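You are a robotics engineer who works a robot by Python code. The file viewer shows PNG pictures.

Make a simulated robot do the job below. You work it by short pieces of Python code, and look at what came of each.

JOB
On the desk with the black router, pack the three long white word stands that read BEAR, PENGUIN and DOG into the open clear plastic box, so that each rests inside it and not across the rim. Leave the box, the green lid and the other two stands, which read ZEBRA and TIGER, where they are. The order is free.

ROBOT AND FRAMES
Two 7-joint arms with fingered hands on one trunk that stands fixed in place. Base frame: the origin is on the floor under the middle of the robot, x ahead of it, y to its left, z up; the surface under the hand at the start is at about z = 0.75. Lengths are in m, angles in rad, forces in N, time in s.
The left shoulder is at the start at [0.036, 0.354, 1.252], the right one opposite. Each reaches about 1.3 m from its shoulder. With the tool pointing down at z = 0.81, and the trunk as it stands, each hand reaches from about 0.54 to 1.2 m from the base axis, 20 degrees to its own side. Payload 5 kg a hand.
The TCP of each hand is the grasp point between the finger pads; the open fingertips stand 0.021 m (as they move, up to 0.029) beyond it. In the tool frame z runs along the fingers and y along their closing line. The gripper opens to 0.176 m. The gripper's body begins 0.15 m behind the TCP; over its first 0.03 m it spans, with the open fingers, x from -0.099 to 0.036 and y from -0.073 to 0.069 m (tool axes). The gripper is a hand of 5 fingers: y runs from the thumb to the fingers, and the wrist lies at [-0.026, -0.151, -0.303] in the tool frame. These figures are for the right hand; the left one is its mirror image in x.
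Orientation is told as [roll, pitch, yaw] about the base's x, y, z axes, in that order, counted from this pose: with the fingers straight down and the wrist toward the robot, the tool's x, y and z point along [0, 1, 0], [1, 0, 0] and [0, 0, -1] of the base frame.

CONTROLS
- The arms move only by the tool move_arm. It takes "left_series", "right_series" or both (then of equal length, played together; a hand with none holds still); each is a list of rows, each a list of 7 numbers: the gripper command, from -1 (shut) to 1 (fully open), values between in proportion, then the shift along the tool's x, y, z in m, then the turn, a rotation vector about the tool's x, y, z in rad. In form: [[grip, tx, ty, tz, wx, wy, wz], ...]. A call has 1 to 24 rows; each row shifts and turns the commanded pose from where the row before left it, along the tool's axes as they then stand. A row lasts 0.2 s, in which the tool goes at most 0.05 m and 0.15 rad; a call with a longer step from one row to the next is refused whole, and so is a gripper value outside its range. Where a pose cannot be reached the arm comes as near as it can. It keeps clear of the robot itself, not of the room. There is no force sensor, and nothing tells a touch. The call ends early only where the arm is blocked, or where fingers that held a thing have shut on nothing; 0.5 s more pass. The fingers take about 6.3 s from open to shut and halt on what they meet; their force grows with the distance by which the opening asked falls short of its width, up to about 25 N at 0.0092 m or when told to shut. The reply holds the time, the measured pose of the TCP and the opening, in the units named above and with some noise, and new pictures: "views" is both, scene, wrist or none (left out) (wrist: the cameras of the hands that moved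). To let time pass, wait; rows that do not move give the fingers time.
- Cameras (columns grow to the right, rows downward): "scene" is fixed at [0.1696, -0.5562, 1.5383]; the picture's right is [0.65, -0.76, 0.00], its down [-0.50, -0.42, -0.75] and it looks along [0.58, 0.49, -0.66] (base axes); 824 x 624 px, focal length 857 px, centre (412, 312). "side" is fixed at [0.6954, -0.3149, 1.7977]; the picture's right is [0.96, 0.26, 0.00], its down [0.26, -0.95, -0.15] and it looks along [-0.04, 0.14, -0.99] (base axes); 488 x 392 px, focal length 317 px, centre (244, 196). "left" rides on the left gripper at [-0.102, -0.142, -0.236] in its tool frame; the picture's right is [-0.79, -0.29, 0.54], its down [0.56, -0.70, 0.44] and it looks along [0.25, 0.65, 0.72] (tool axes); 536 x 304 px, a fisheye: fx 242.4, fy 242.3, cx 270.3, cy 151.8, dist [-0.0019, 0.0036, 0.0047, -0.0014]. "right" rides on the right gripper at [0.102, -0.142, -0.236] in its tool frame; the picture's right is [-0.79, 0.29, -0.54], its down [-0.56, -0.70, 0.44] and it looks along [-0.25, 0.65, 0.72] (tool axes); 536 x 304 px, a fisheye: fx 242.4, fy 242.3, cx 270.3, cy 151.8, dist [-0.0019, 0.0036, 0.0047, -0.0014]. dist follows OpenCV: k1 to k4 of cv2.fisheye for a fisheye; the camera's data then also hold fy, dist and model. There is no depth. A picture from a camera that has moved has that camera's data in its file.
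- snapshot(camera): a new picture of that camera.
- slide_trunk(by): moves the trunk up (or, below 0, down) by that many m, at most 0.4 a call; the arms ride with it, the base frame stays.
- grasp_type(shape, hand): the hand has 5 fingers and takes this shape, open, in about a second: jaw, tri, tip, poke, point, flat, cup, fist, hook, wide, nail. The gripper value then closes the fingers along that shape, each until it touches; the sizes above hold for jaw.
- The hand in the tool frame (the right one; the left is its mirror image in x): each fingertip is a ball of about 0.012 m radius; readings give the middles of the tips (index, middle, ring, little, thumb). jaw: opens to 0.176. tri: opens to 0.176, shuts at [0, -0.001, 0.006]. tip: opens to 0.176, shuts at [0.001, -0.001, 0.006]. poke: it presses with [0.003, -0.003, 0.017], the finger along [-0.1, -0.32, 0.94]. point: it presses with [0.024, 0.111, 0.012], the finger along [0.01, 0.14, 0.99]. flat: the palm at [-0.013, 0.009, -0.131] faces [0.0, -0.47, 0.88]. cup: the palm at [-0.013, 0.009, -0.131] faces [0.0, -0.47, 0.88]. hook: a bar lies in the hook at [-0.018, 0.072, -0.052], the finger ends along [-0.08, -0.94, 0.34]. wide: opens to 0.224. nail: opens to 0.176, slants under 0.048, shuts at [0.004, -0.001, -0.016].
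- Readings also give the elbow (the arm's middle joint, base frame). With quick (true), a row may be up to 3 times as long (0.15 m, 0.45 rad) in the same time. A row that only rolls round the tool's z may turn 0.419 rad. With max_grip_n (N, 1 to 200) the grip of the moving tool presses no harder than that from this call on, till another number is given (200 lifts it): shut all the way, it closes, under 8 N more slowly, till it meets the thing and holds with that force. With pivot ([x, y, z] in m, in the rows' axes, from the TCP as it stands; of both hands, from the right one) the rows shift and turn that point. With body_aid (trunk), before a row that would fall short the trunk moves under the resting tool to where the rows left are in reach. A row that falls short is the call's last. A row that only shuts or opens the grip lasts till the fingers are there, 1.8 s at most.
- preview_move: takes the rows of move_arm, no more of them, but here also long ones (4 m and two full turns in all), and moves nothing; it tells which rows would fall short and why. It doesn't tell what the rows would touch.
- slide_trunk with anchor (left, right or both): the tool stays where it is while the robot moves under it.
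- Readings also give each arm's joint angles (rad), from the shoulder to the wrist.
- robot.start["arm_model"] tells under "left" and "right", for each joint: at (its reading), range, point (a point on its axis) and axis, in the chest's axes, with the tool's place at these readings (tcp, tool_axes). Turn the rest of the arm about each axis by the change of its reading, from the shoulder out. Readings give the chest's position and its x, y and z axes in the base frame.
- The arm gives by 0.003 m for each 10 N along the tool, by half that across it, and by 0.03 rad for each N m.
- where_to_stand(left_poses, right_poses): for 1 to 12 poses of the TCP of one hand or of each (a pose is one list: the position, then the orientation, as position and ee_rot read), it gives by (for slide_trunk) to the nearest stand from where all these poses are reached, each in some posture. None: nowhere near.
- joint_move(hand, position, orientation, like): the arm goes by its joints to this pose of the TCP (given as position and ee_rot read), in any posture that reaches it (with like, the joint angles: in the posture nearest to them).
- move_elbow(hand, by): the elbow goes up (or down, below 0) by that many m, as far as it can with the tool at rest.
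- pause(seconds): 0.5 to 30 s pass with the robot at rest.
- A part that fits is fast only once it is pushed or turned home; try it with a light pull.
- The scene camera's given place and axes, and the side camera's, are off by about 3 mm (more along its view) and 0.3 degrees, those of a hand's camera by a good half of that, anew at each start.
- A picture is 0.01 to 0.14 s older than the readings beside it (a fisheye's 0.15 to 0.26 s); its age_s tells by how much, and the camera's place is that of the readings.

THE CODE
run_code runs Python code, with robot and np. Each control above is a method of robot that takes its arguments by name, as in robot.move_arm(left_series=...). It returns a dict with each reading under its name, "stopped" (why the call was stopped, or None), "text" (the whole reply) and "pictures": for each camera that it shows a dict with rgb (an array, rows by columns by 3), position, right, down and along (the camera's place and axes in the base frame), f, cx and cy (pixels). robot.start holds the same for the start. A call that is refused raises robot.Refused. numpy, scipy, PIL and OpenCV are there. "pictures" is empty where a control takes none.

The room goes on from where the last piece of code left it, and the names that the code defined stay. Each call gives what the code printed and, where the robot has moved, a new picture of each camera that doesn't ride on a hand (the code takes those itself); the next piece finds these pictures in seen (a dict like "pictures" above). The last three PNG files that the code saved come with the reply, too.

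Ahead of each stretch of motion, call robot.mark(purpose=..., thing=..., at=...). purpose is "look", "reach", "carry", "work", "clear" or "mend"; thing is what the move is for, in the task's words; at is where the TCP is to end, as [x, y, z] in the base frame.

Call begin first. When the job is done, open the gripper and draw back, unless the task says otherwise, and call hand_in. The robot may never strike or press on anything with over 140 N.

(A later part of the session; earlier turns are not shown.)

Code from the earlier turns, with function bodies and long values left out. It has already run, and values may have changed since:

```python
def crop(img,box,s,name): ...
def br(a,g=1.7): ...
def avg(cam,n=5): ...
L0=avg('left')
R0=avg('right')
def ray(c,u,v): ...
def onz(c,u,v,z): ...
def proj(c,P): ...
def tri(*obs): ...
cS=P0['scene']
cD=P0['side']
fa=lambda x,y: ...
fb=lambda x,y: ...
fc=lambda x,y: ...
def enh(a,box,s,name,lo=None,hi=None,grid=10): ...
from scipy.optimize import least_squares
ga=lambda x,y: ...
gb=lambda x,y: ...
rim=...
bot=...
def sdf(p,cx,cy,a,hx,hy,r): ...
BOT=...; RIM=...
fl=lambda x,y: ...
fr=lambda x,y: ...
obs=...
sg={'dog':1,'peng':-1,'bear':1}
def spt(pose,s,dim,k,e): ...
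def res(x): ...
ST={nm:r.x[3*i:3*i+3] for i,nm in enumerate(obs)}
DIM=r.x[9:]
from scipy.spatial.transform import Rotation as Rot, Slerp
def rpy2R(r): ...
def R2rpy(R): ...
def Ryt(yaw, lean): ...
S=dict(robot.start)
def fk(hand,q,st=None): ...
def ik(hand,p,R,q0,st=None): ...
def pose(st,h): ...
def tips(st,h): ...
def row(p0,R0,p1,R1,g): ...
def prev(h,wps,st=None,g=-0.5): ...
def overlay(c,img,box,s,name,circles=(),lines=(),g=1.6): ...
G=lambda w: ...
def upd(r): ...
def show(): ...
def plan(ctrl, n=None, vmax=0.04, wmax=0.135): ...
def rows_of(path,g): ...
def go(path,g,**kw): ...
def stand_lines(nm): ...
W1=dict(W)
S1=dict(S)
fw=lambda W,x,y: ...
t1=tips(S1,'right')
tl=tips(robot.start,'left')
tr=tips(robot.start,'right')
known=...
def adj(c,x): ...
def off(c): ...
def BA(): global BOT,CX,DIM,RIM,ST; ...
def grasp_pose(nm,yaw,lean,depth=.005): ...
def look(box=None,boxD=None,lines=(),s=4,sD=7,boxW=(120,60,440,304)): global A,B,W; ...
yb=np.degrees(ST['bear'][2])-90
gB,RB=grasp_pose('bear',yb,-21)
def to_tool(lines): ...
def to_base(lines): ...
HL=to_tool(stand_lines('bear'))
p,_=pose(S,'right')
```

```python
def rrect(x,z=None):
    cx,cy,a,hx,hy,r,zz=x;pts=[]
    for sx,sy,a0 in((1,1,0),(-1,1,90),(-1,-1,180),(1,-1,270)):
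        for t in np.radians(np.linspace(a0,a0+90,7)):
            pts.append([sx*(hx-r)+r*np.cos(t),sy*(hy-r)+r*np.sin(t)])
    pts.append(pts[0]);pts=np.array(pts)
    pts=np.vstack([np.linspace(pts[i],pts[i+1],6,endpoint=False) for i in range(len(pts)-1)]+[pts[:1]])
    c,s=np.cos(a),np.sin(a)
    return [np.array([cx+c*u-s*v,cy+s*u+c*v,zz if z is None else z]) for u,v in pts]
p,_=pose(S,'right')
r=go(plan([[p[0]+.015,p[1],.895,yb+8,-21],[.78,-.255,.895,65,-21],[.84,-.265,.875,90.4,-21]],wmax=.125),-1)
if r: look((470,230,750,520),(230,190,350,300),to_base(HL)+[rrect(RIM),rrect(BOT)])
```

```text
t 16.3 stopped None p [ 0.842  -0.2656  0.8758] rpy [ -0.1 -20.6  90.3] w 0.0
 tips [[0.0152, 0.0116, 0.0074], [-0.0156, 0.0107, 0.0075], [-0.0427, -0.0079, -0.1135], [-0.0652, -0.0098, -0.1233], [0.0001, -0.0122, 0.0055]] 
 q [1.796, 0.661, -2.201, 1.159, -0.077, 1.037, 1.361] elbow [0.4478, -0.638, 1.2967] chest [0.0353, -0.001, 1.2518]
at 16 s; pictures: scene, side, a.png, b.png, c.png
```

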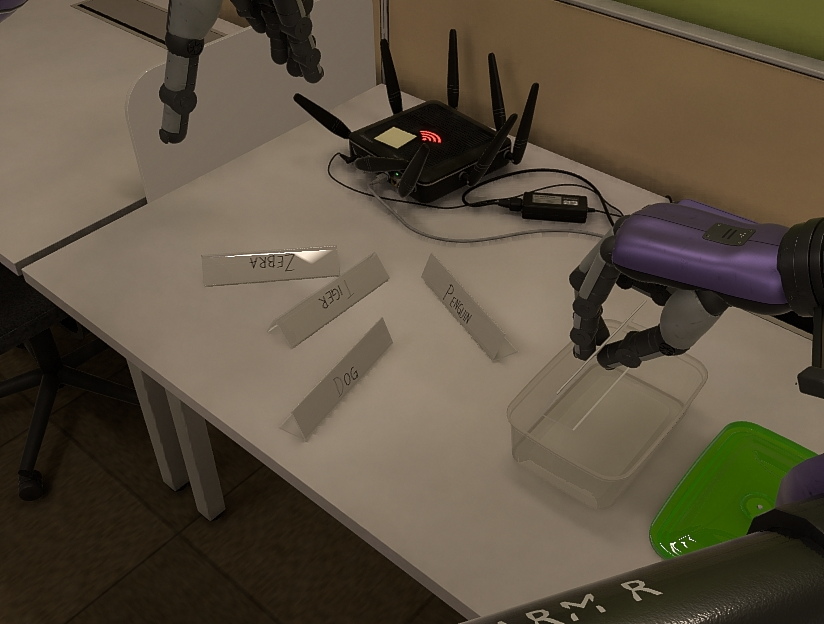

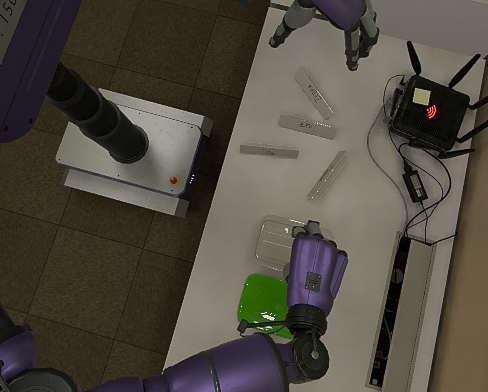

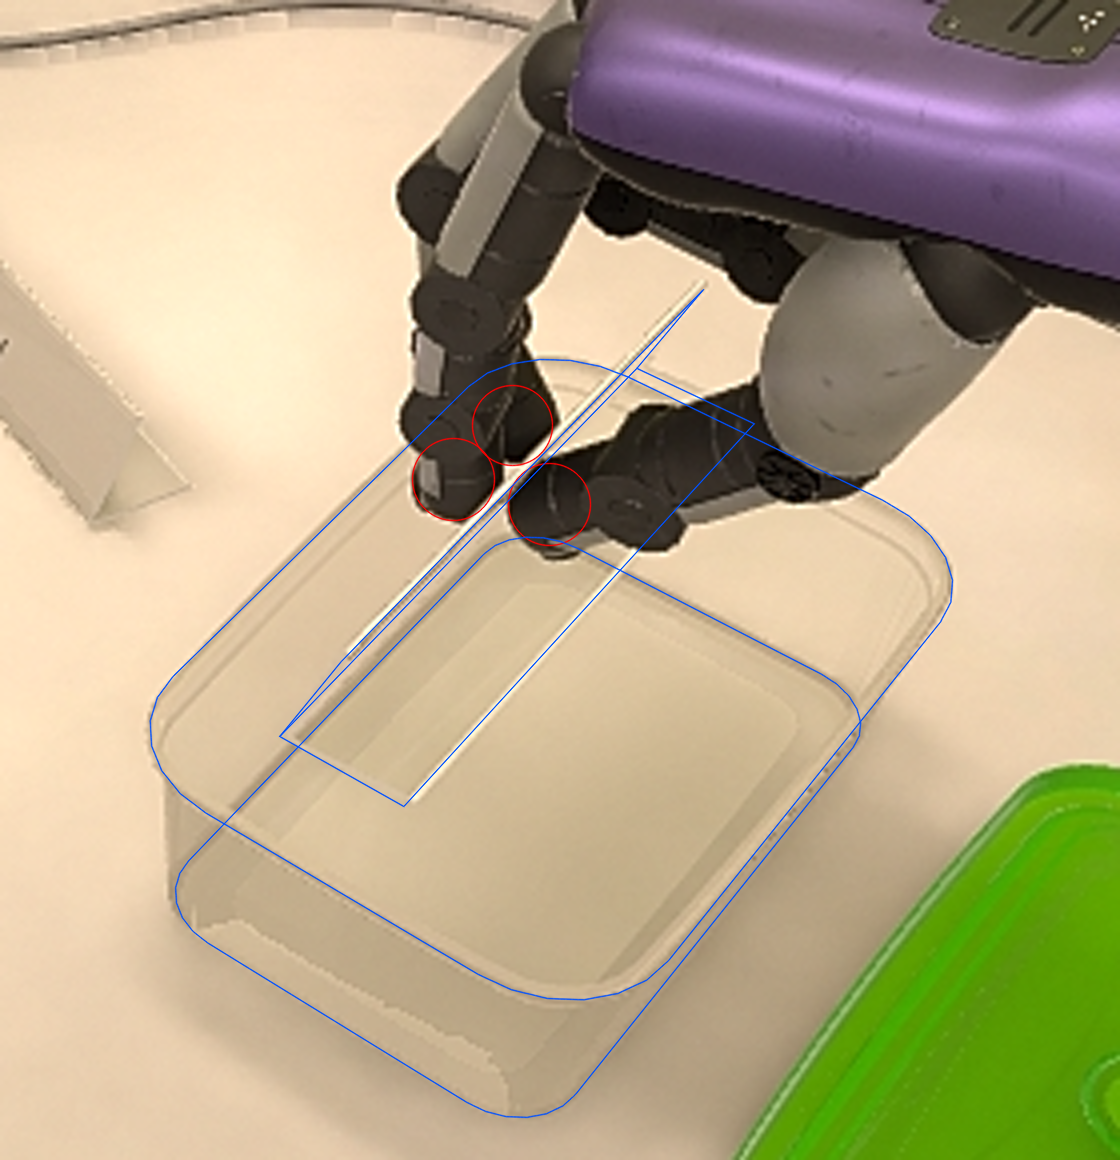

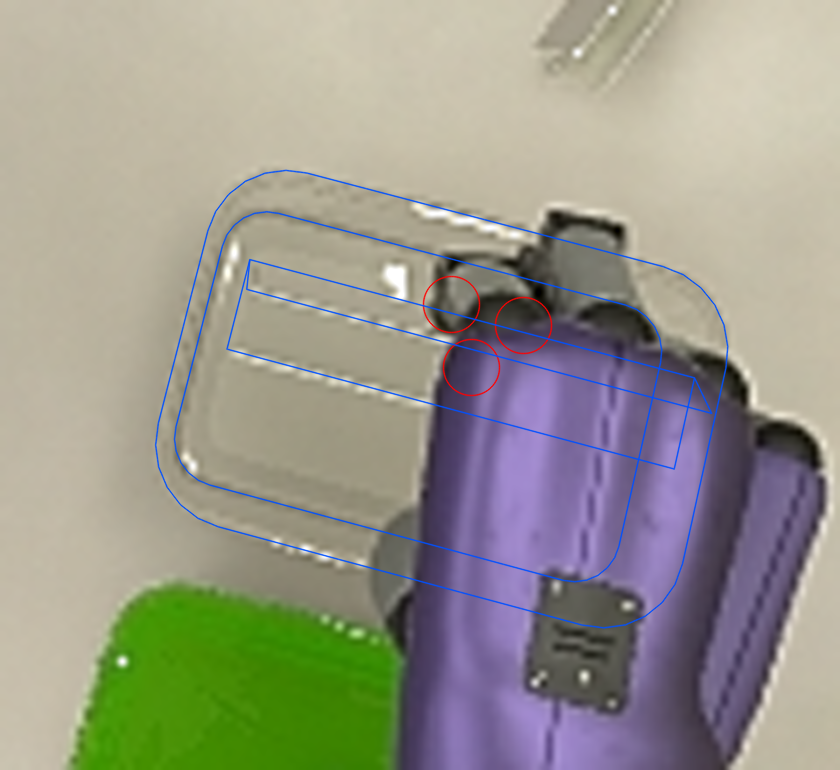

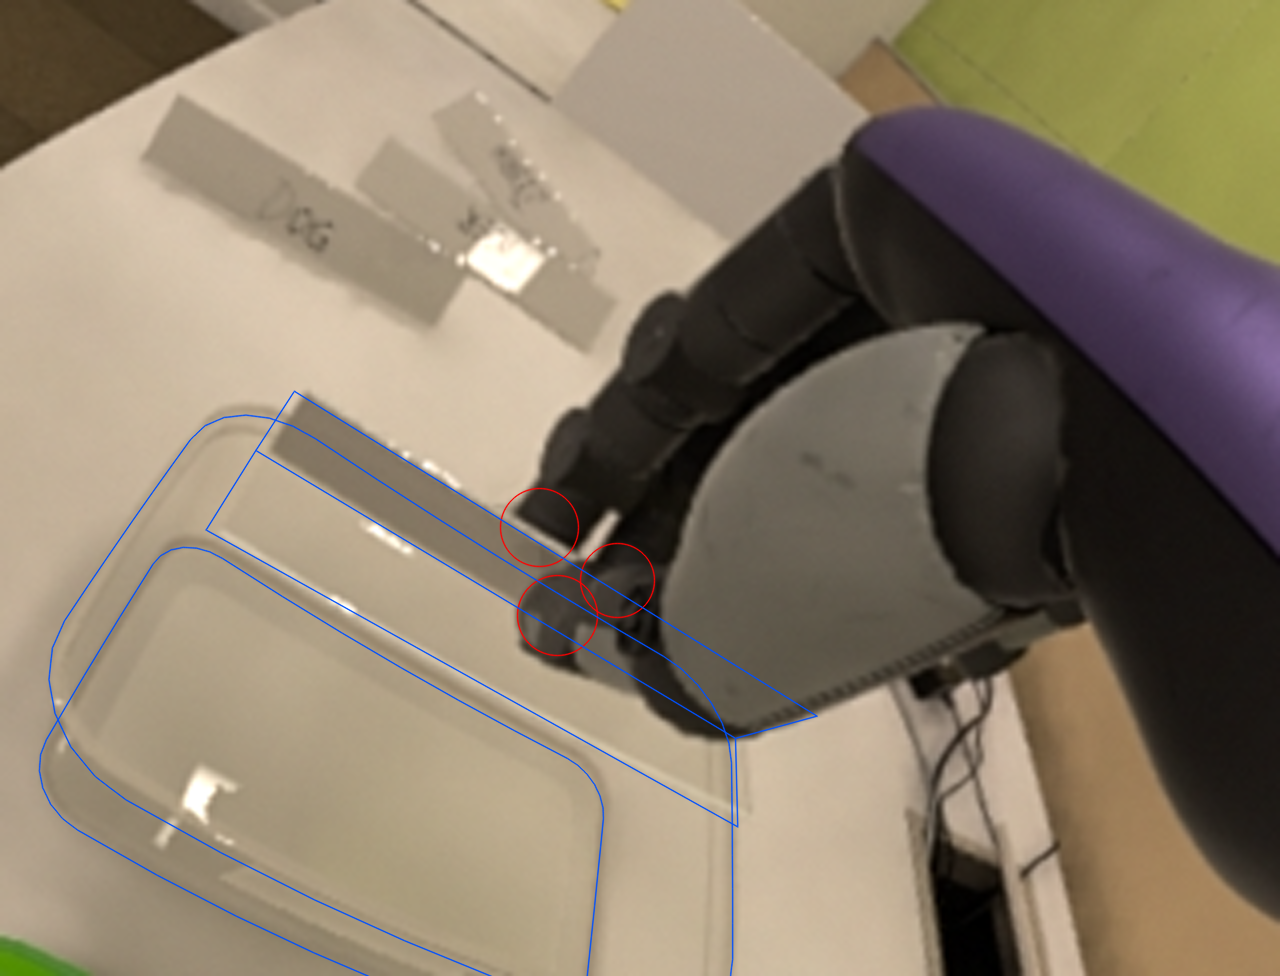

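```python
W2=dict(W);S2=dict(S);A2=dict(A);B2=dict(B)
for w,s in((R0,robot.start),(W1,S1),(W2,S2)):
    p,R=pose(s,'right');print(R.T@(w['position']-p),R.T@w['along'],R.T@w['right'])
for i in range(3):
    r=robot.snapshot(camera='right');print({k:v for k,v in r.items() if k in('right_position','right_ee_rot','t')},r['pictures']['right']['position'],r['pictures']['right']['along'])
aS=adj(cS,CX[0]);aD=adj(cD,CX[1]);aW=adj(W2,CX[3])
ha=lambda x,y:(aS,470+x/4,230+y/4);hb=lambda x,y:(aD,230+x/7,190+y/7);hw=lambda x,y:(aW,120+x/4-.5,60+y/4-.5)
p,R=pose(S,'right')
for nm,o in {'idxDIP':(ha(432,418),hw(565,445)),'idxPIP':(ha(462,315),hw(650,340)),'thMCP':(ha(785,478),hw(632,625)),'thIP':(ha(628,505),hw(570,600)),'midPIP':(ha(428,197),hb(545,240)),'topnear':(ha(347,655),hw(306,392),hb(250,288)),'footnear':(ha(411,803),hw(218,534),hb(232,350)),'footfar':(ha(757,420),hw(752,813))}.items():
    q,e=tri(*o);print(nm,'tool',R.T@(q-p),'rel',q-p,e)
def onx(o,xt):
    a,d=ray(*o);n=R[:,0];q=a+d*((xt-(a-p)@n)/(d@n));return R.T@(q-p),q-p
for nm,o,xt in(('idxDIP',ha(432,418),.027),('idxPIP',ha(462,315),.028),('midPIP',ha(428,197),-.004),('thIP',ha(628,505),.016),('thMCP',ha(785,478),.02)):
    print(nm,onx(o,xt))
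enh(W2['rgb'],(110,130,330,304),6,'a.png',lo=85,hi=150)
enh(A2['rgb'],(540,240,730,440),6,'b.png',lo=5,hi=110)
```

```text
[ 0.1005 -0.1418 -0.2361] [-0.2535  0.6517  0.7149] [-0.7903  0.2868 -0.5416]
[ 0.1022 -0.1439 -0.2355] [-0.2529  0.6519  0.715 ] [-0.7912  0.2861 -0.5405]
[ 0.0996 -0.1414 -0.2346] [-0.2495  0.6519  0.716 ] [-0.791   0.2893 -0.5392]
{} [ 0.7431 -0.481   1.0454] [ 0.2464  0.8635 -0.44  ]
{} [ 0.7431 -0.481   1.0454] [ 0.2464  0.8635 -0.44  ]
{} [ 0.7431 -0.481   1.0454] [ 0.2464  0.8635 -0.44  ]
idxDIP tool [ 0.0256  0.0258 -0.0166] rel [-0.0257  0.0182  0.0246] [0.0005, 0.0005]
idxPIP tool [ 0.0306  0.0362 -0.0609] rel [-0.0308  0.0123  0.0697] [0.0001, 0.0001]
thMCP tool [ 0.0218 -0.0532 -0.0839] rel [-0.0215 -0.0795  0.0597] [0.0, 0.0]
thIP tool [ 0.0152 -0.028  -0.0328] rel [-0.0151 -0.0378  0.0208] [0.0011, 0.0011]
midPIP tool [-0.0025  0.0657 -0.0535] rel [0.0022 0.0427 0.0732] [0.0013, 0.0013]
topnear tool [ 0.0974 -0.0011 -0.0042] rel [-0.0974 -0.0029  0.0034] [0.0008, 0.0008, 0.001]
footnear tool [ 0.0966 -0.0391  0.0249] rel [-0.0964 -0.0283 -0.0372] [0.0009, 0.001, 0.0006]
footfar tool [-0.0911 -0.0378  0.0139] rel [ 0.0913 -0.0301 -0.0262] [0.0021, 0.0021]
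idxDIP (array([ 0.027 ,  0.0259, -0.0187]), array([-0.0271,  0.0175,  0.0266]))
idxPIP (array([ 0.028 ,  0.0365, -0.058 ]), array([-0.0282,  0.0136,  0.0671]))
midPIP (array([-0.004 ,  0.0671, -0.0511]), array([0.0037, 0.0448, 0.0715]))
thIP (array([ 0.016 , -0.0286, -0.0323]), array([-0.0159, -0.0382,  0.0201]))
thMCP (array([ 0.02  , -0.0533, -0.0822]), array([-0.0198, -0.0789,  0.0581]))
at 16 s; pictures: a.png, b.png
```

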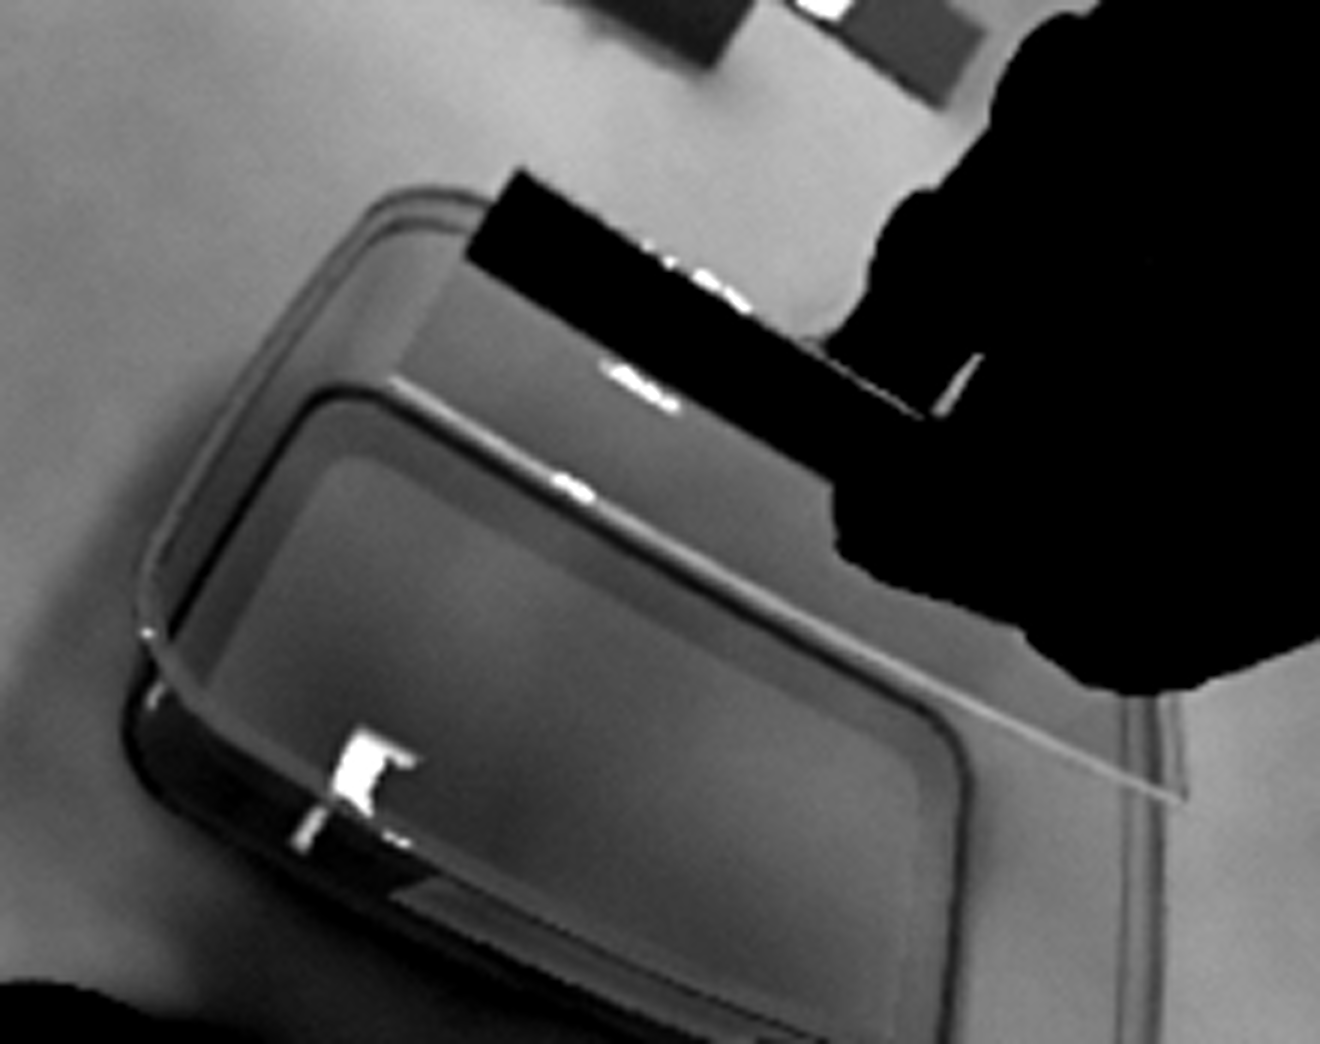

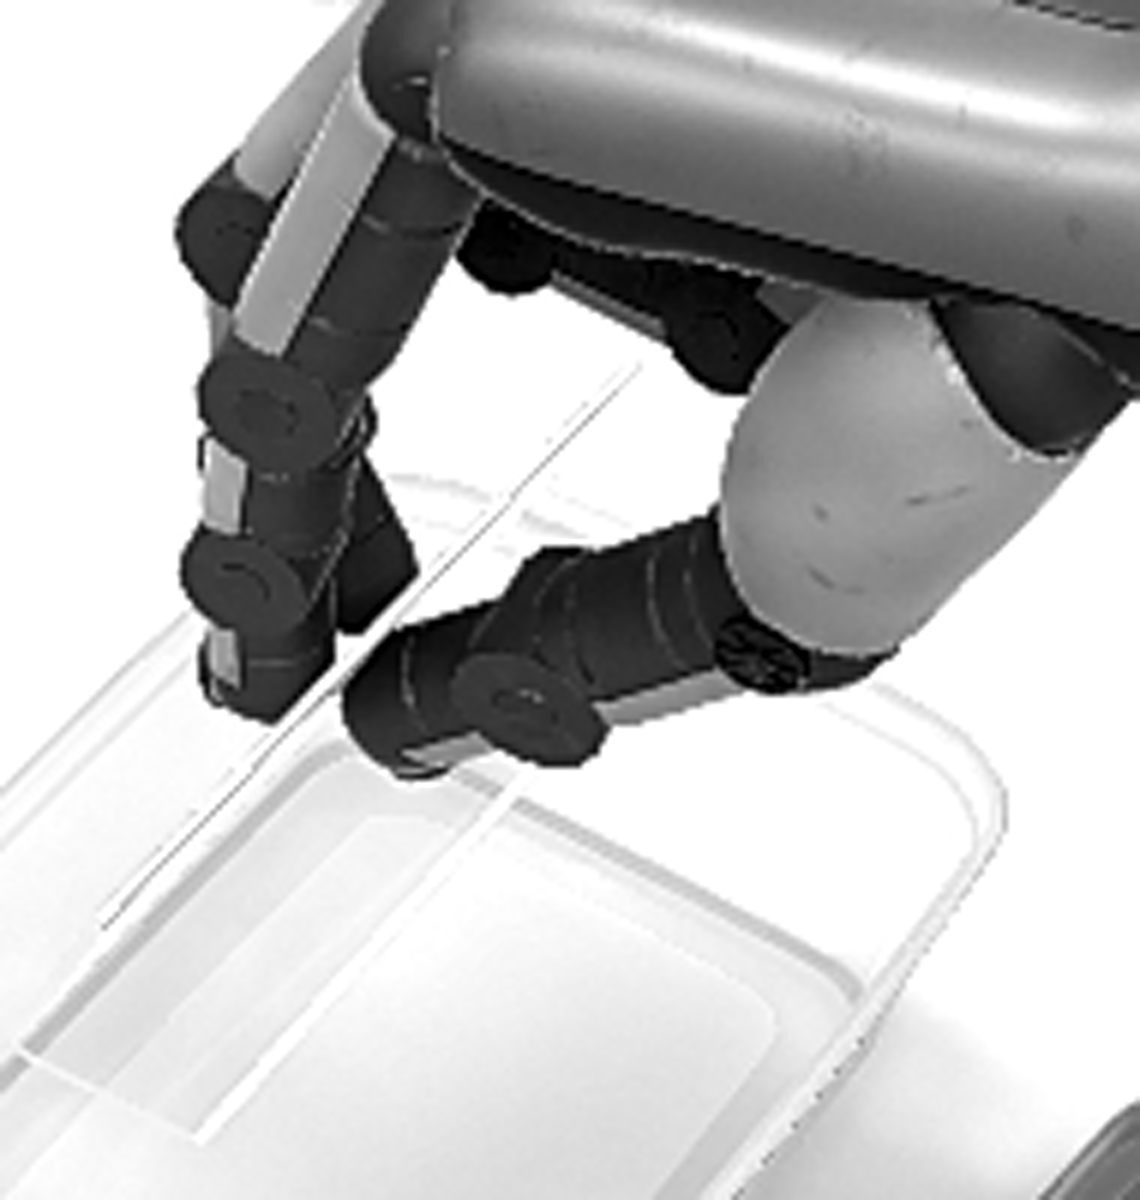

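```python
wa=lambda x,y:(aW,110+x/6-.5,130+y/6-.5)
cc={0:aS,1:aD}
rim2=[(cc[c['id']],u,v) for c,u,v in rim]+[wa(*p) for p in [(485,200),(430,188),(375,210),(300,305),(220,425),(150,555),(143,600),(165,680),(230,755),(400,868),(600,968),(1160,720),(1163,850),(1158,1000)]]
bot2=[(cc[c['id']],u,v) for c,u,v in bot]+[wa(*p) for p in [(350,393),(305,420),(240,520),(180,620),(128,725),(155,795),(400,408),(600,525),(800,640),(930,715),(965,775),(958,900),(945,1020)]]
inn=[(aS,495+x/5,305+y/5) for x,y in [(237,665),(365,527),(520,365),(570,355),(620,360),(750,417),(860,510),(870,540),(850,580),(750,702),(640,835)]]+[wa(*p) for p in [(215,670),(270,560),(325,468),(360,457),(400,472),(600,580),(800,695),(890,745),(915,780),(915,850)]]+[(aD,245+x/12,205+y/12) for x,y in [(300,245),(800,370),(880,420),(860,650),(790,750),(300,625),(185,570),(200,420)]]
for nm,pts,x0 in(('rim',rim2,RIM),('bot',bot2,BOT),('inn',inn,BOT-[0,0,0,.01,.01,.01,0])):
    r=least_squares(lambda x:[sdf(onz(*o,x[6]),*x[:6]) for o in pts],x0)
    print(nm,r.x,np.abs(r.fun).max(),r.fun.std())
    if nm=='rim':RIM=r.x
    if nm=='bot':BOT=r.x
# rigid fit of the held stand
def model_pts(x):
    Ln,w,tn,h,z=DIM;Q=Rot.from_euler('xyz',x[3:]).as_matrix()
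    return {(k,e):x[:3]+Q@np.array([e*Ln/2,n,zz]) for e in(1,-1) for k,n,zz in(('o',0,0),('f',w,0),('t',tn,h))}
def mlines(x):
    m=model_pts(x);f=lambda k,e:m[(k,e)]
    return [[f('t',1),f('t',-1),f('o',-1),f('o',1),f('t',1)],[f('o',1),f('f',1),f('f',-1),f('o',-1)]]
def fit_stand(o,x0):
    r=least_squares(lambda x:np.concatenate([proj(c,model_pts(x)[(k,e)])[0]-[u,v] for k,e,(c,u,v) in o]),x0,x_scale=[.001]*3+[.02]*3)
    print('fit',r.x[:3],np.degrees(r.x[3:]).round(1),'res',r.fun.round(1))
    for k,v in model_pts(r.x).items():print('  ',k,v)
    return r.x
sb=lambda x,y:(aS,540+x/6,240+y/6)
xb=fit_stand([('t',1,sb(103,930)),('t',-1,sb(638,365)),('f',1,sb(198,1142)),('o',1,sb(15,1045)),('t',1,wa(520,167)),('o',1,wa(463,258)),('f',1,wa(388,380)),('f',-1,wa(1188,802))],[.842,-.252,.84,0,0,np.pi])
```

```text
rim [ 0.8398 -0.288   0.0039  0.1171  0.08    0.0364  0.8186] 0.0031591428533244634 0.0012380742025829281
bot [ 0.8383 -0.2887  0.0063  0.1043  0.0653  0.0219  0.7553] 0.002986210295023106 0.0013590207680218313
inn [ 0.8378 -0.2893  0.0122  0.0929  0.0507  0.0233  0.7542] 0.002975673554595871 0.0015604101394601092
fit [ 0.8434 -0.253   0.8402] [  0.6   0.7 181.1] res [ 0.  -1.1 -0.6 -1.7  0.1 -0.6 -0.7 -1.6 -1.3  0.7 -1.5  0.4 -1.   0.4
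 -0.7  1.8]
   ('o', 1) [ 0.745  -0.2549  0.8391]
   ('f', 1) [ 0.7457 -0.2946  0.8394]
   ('t', 1) [ 0.7448 -0.2698  0.8791]
   ('o', -1) [ 0.9418 -0.251   0.8414]
   ('f', -1) [ 0.9426 -0.2908  0.8418]
   ('t', -1) [ 0.9416 -0.2659  0.8814]
at 16 s; pictures: none, as the robot has not moved
```

```python
HL=to_tool(mlines(xb))
r=go(plan([[.8382,-.257,.835,89.7,-21],[.838,-.2535,.7915,89.7,-21]],n=8),-1)
if r: look((470,270,750,520),(230,190,350,300),to_base(HL)+[rrect(RIM),rrect(BOT)])
```

```text
t 18.3 stopped None p [ 0.839  -0.2534  0.7913] rpy [  0.1 -21.1  89.9] w 0.0
 tips [[0.0152, 0.0116, 0.0074], [-0.0156, 0.0107, 0.0075], [-0.0427, -0.0079, -0.1135], [-0.0652, -0.0098, -0.1233], [0.0001, -0.0122, 0.0055]] 
 q [1.66, 0.634, -2.161, 1.105, -0.072, 1.0, 1.285] elbow [0.4558, -0.6251, 1.2448] chest [0.0353, -0.0009, 1.2518]
at 18 s; pictures: scene, side, a.png, b.png, c.png
```

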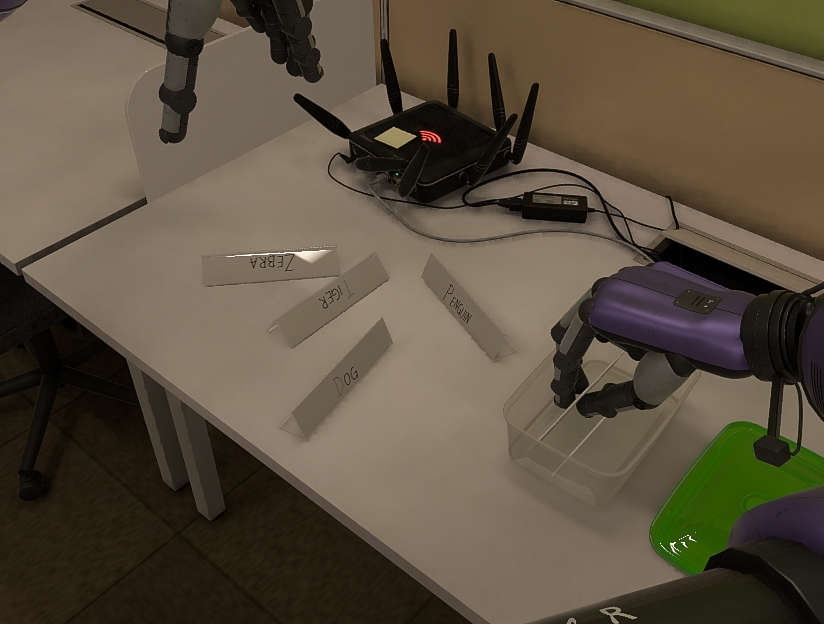

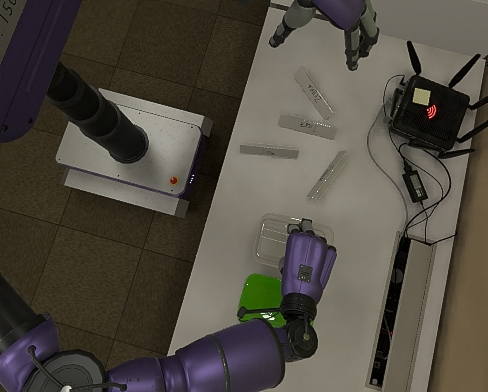

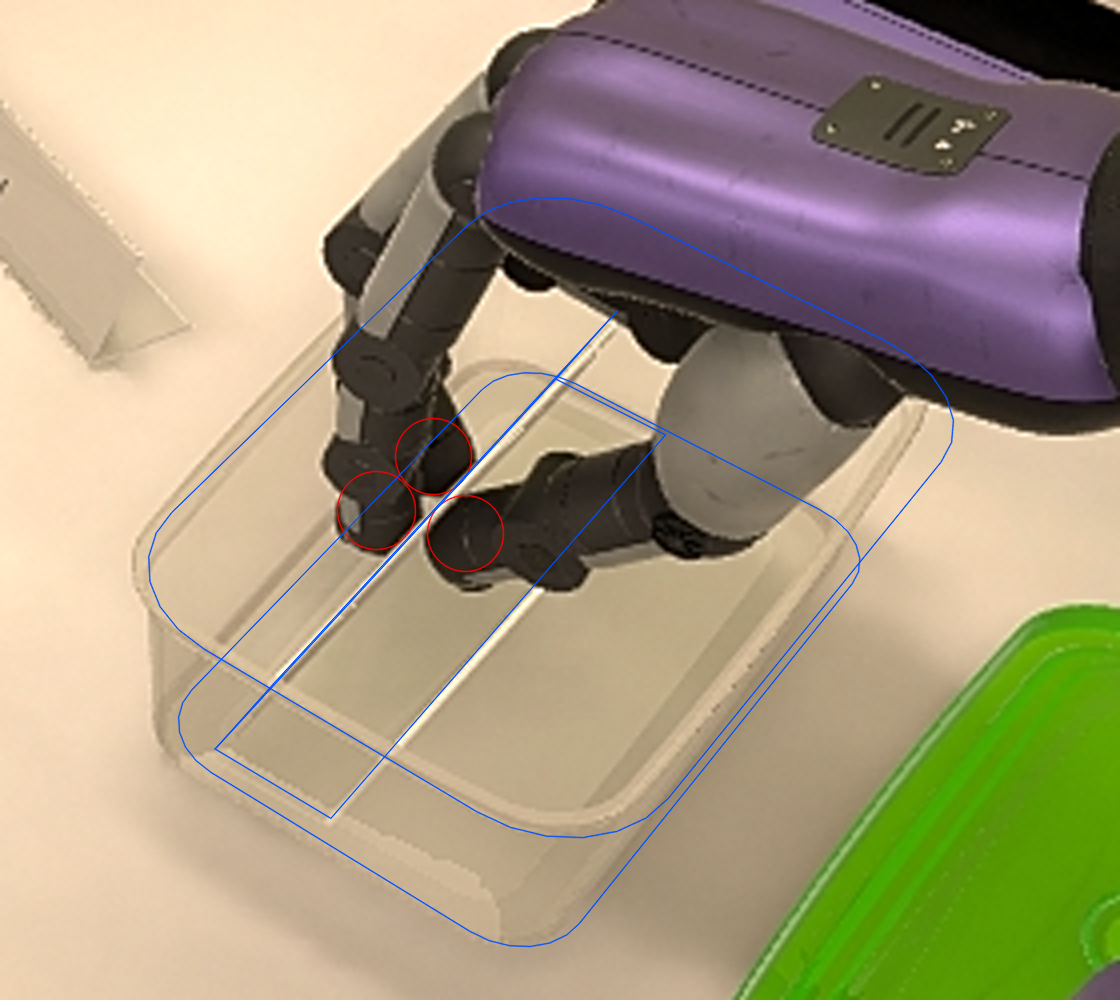

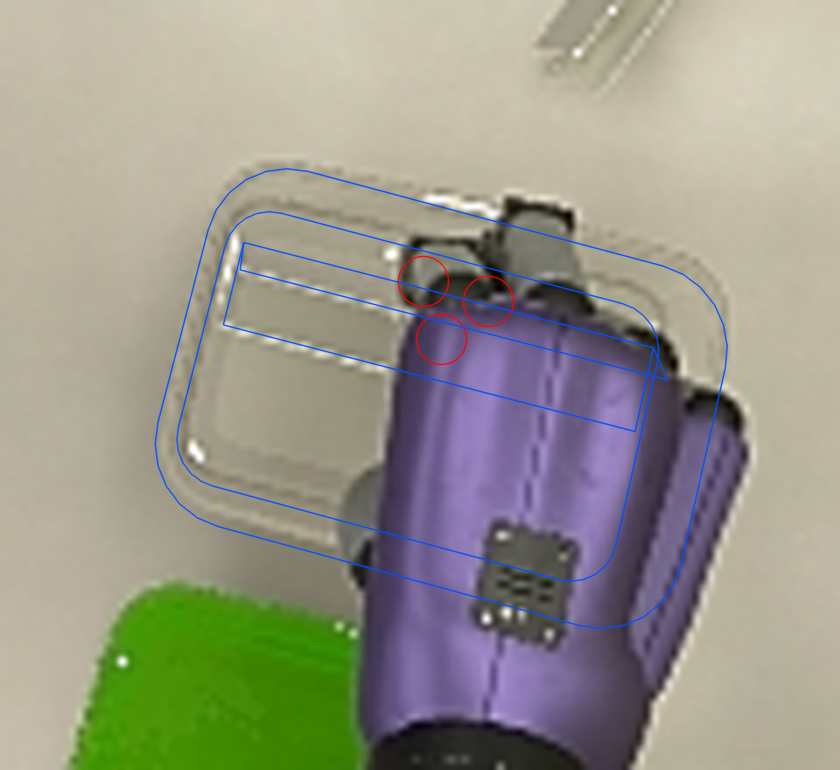

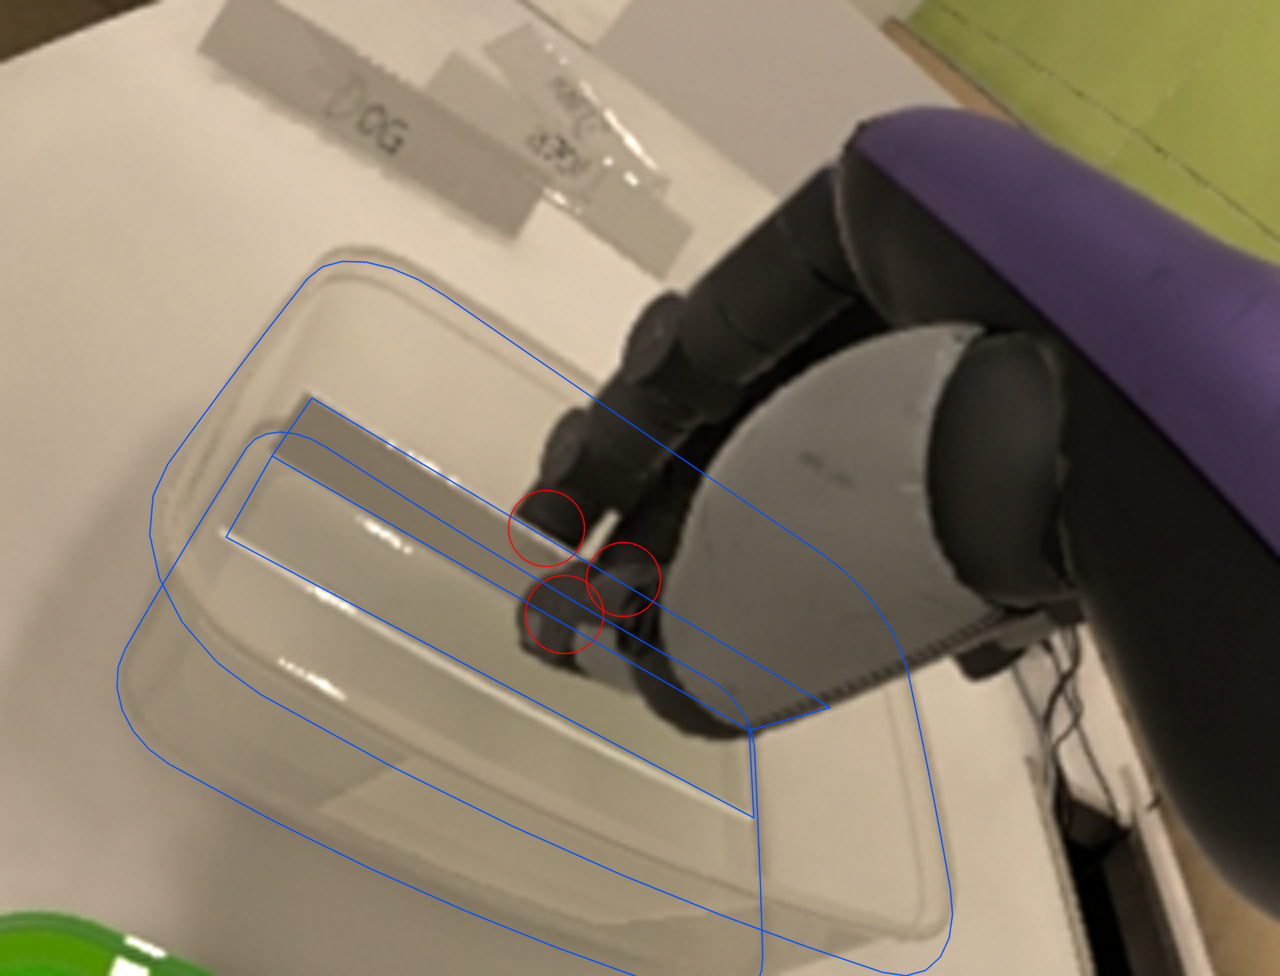

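```python
from scipy.ndimage import map_coordinates, gaussian_filter
from scipy.optimize import minimize
p,R=pose(S2,'right')
for nm,o,xt in(('midDIP',sb(260,470),-.004),('midDIP far',sb(322,408),-.028),('midPIP',sb(238,245),-.004),('idxDIP',sb(242,582),.027),('idxPIP',sb(268,410),.028)):
    print(nm,onx(o,xt))
A3=dict(A);W3=dict(W);B3=dict(B);S3=dict(S)
aW=adj(W,CX[3])
ia=lambda x,y:(aS,470+x/4,270+y/4);hw=lambda x,y:(aW,120+x/4-.5,60+y/4-.5)
rim3=[ia(*q) for q in [(134,550),(150,515),(230,425),(330,325),(160,615),(300,705),(450,788),(560,827),(620,808),(720,690),(850,520),(922,415)]]+[hw(*q) for q in [(350,248),(420,272),(550,355),(935,800),(950,900),(920,940),(700,890),(400,750),(250,660)]]+[hb(*q) for q in [(290,160),(650,240),(725,300),(300,536)]]
bot3=[ia(*q) for q in [(225,635),(320,535),(460,378),(500,365),(820,515)]]+[hw(*q) for q in [(270,423),(200,500)]]+[hb(*q) for q in [(270,205),(400,233),(640,285),(225,240)]]
def boxpose(rimo,boto,free_tilt=True):
    def res(x):
        Q=Rot.from_euler('xyz',[x[3] if free_tilt else 0,0,x[2]]).as_matrix();c0=np.array([.839,-.2885,.75]);o=[]
        for pts,y in((rimo,RIM),(boto,BOT)):
            for ob in pts:
                a,d=ray(*ob);a=Q.T@(a-c0-[x[0],x[1],.055*abs(x[3])*free_tilt])+c0;d=Q.T@d
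                o.append(sdf(a+d*(y[6]-a[2])/d[2],*y[:6]))
        return o
    r=least_squares(res,[0,.005,0,0.001],loss='soft_l1',f_scale=.0015);print(r.x[:2],np.degrees(r.x[2:]),r.fun.std());return r.x
boxpose(rim3,bot3);bx=boxpose(rim3,bot3,False)
enh(A['rgb'],(495,300,720,520),5,'a.png',lo=75,hi=140)
enh(W['rgb'],(140,110,370,304),6,'b.png',lo=75,hi=150)
```

```text
midDIP (array([-0.004 ,  0.0354, -0.0109]), array([0.0038, 0.0293, 0.0227]))
midDIP far (array([-0.028 ,  0.0359, -0.0097]), array([0.0278, 0.0303, 0.0218]))
midPIP (array([-0.004 ,  0.0637, -0.0519]), array([0.0037, 0.0414, 0.071 ]))
idxDIP (array([ 0.027 ,  0.0222, -0.0182]), array([-0.0271,  0.0143,  0.0248]))
idxPIP (array([ 0.028 ,  0.0374, -0.0576]), array([-0.0282,  0.0146,  0.0671]))
[0.     0.0072] [2.0247 0.1133] 0.001265115084476045
[0.0001 0.0072] [1.996  0.0573] 0.001278908897238549
at 18 s; pictures: a.png, b.png
```

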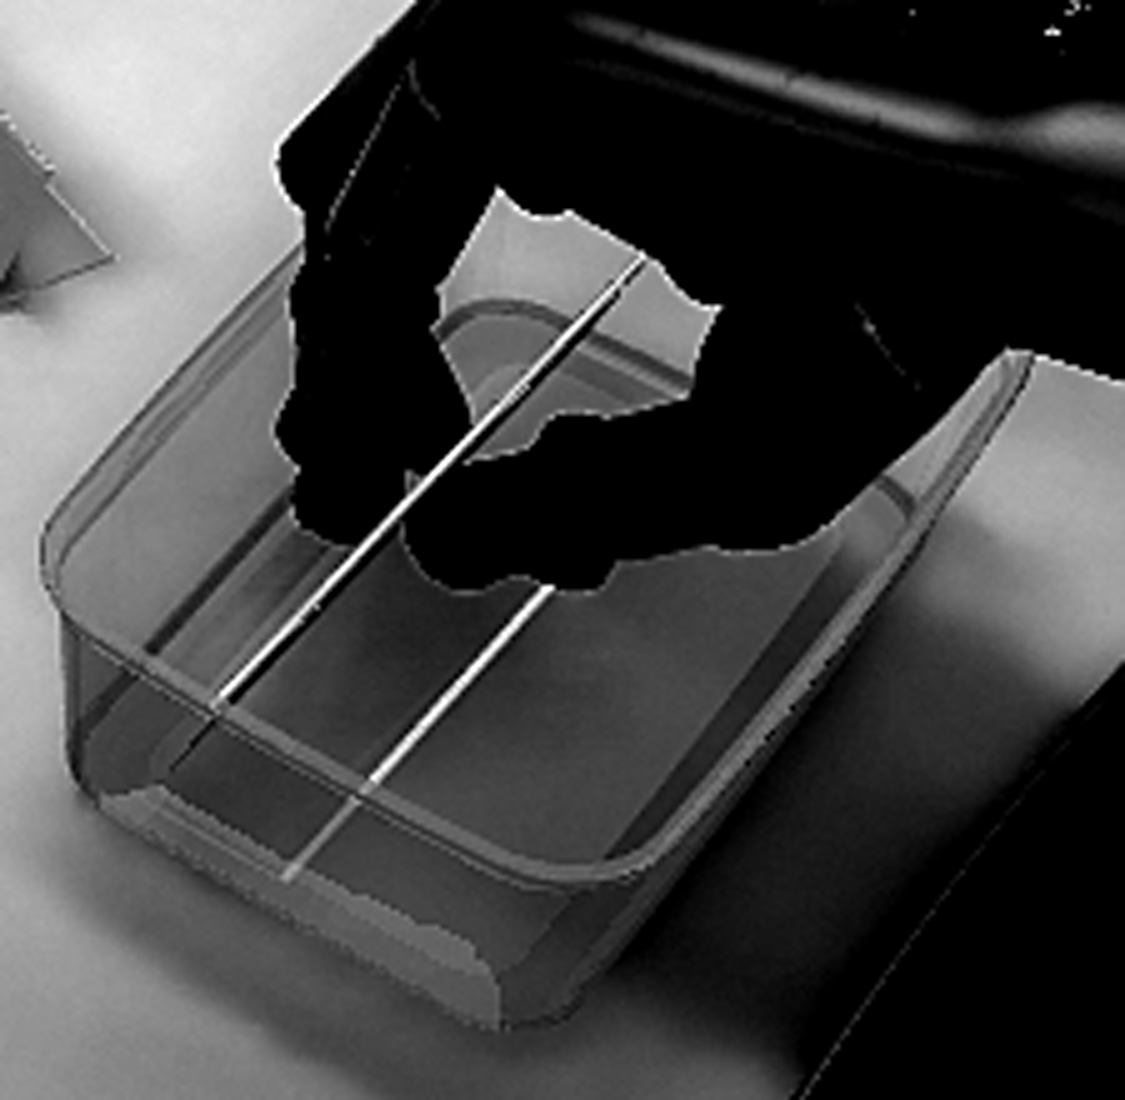

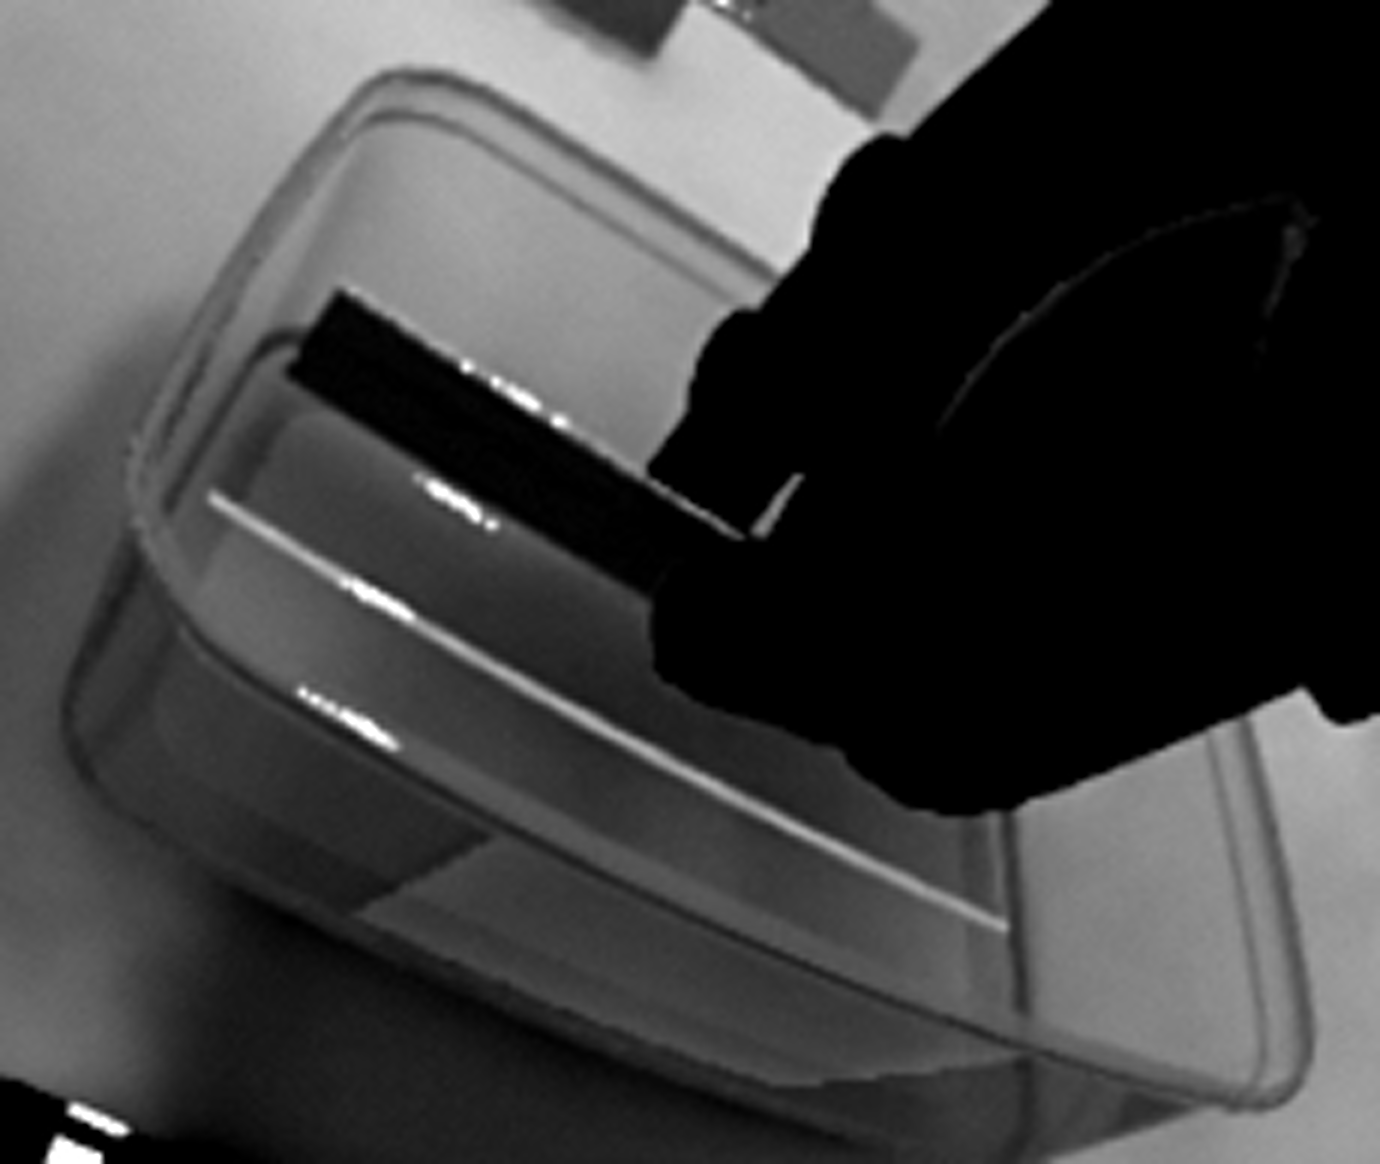

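```python
RIM0=RIM.copy();BOT0=BOT.copy()
def setbox(bx):
    return [rrect(y+[bx[0],bx[1],bx[2],0,0,0,0]) for y in (RIM0,BOT0)]
BL=setbox(bx)
r=go(plan([[.8382,-.2537,.7935,91.3,-29]],n=3),-1)
robot.mark(purpose='clear',thing='BEAR word stand',at=[0.838,-0.275,0.86])
r=upd(robot.move_arm(right_series=[[G(.0125),0,0,0,0,0,0]]));show()
look((470,270,750,520),None,to_base(HL)+BL)
```

```text
t 19.4 stopped None p [ 0.8383 -0.254   0.794 ] rpy [ -0.2 -28.8  91.2] w 0.0
 tips [[0.0148, 0.0099, 0.0074], [-0.015, 0.0111, 0.0075], [-0.0438, -0.0073, -0.1151], [-0.0652, -0.0098, -0.1233], [0.0001, -0.0122, 0.0055]] 
 q [1.569, 0.642, -2.075, 1.016, 0.0, 1.117, 1.192] elbow [0.4517, -0.6268, 1.2067] chest [0.0351, -0.001, 1.2518]
t 20.9 stopped None p [ 0.8382 -0.2535  0.794 ] rpy [ -0.2 -28.9  91.2] w 0.0124
 tips [[0.015, 0.0193, 0.0075], [-0.015, 0.0175, 0.0075], [-0.0428, -0.0122, -0.1015], [-0.0636, -0.0142, -0.1115], [0.0001, -0.0192, 0.0054]] 
 q [1.567, 0.642, -2.075, 1.014, 0.0, 1.119, 1.192] elbow [0.4524, -0.6269, 1.2057] chest [0.0353, -0.001, 1.2518]
at 21 s; pictures: scene, side, a.png, c.png
```

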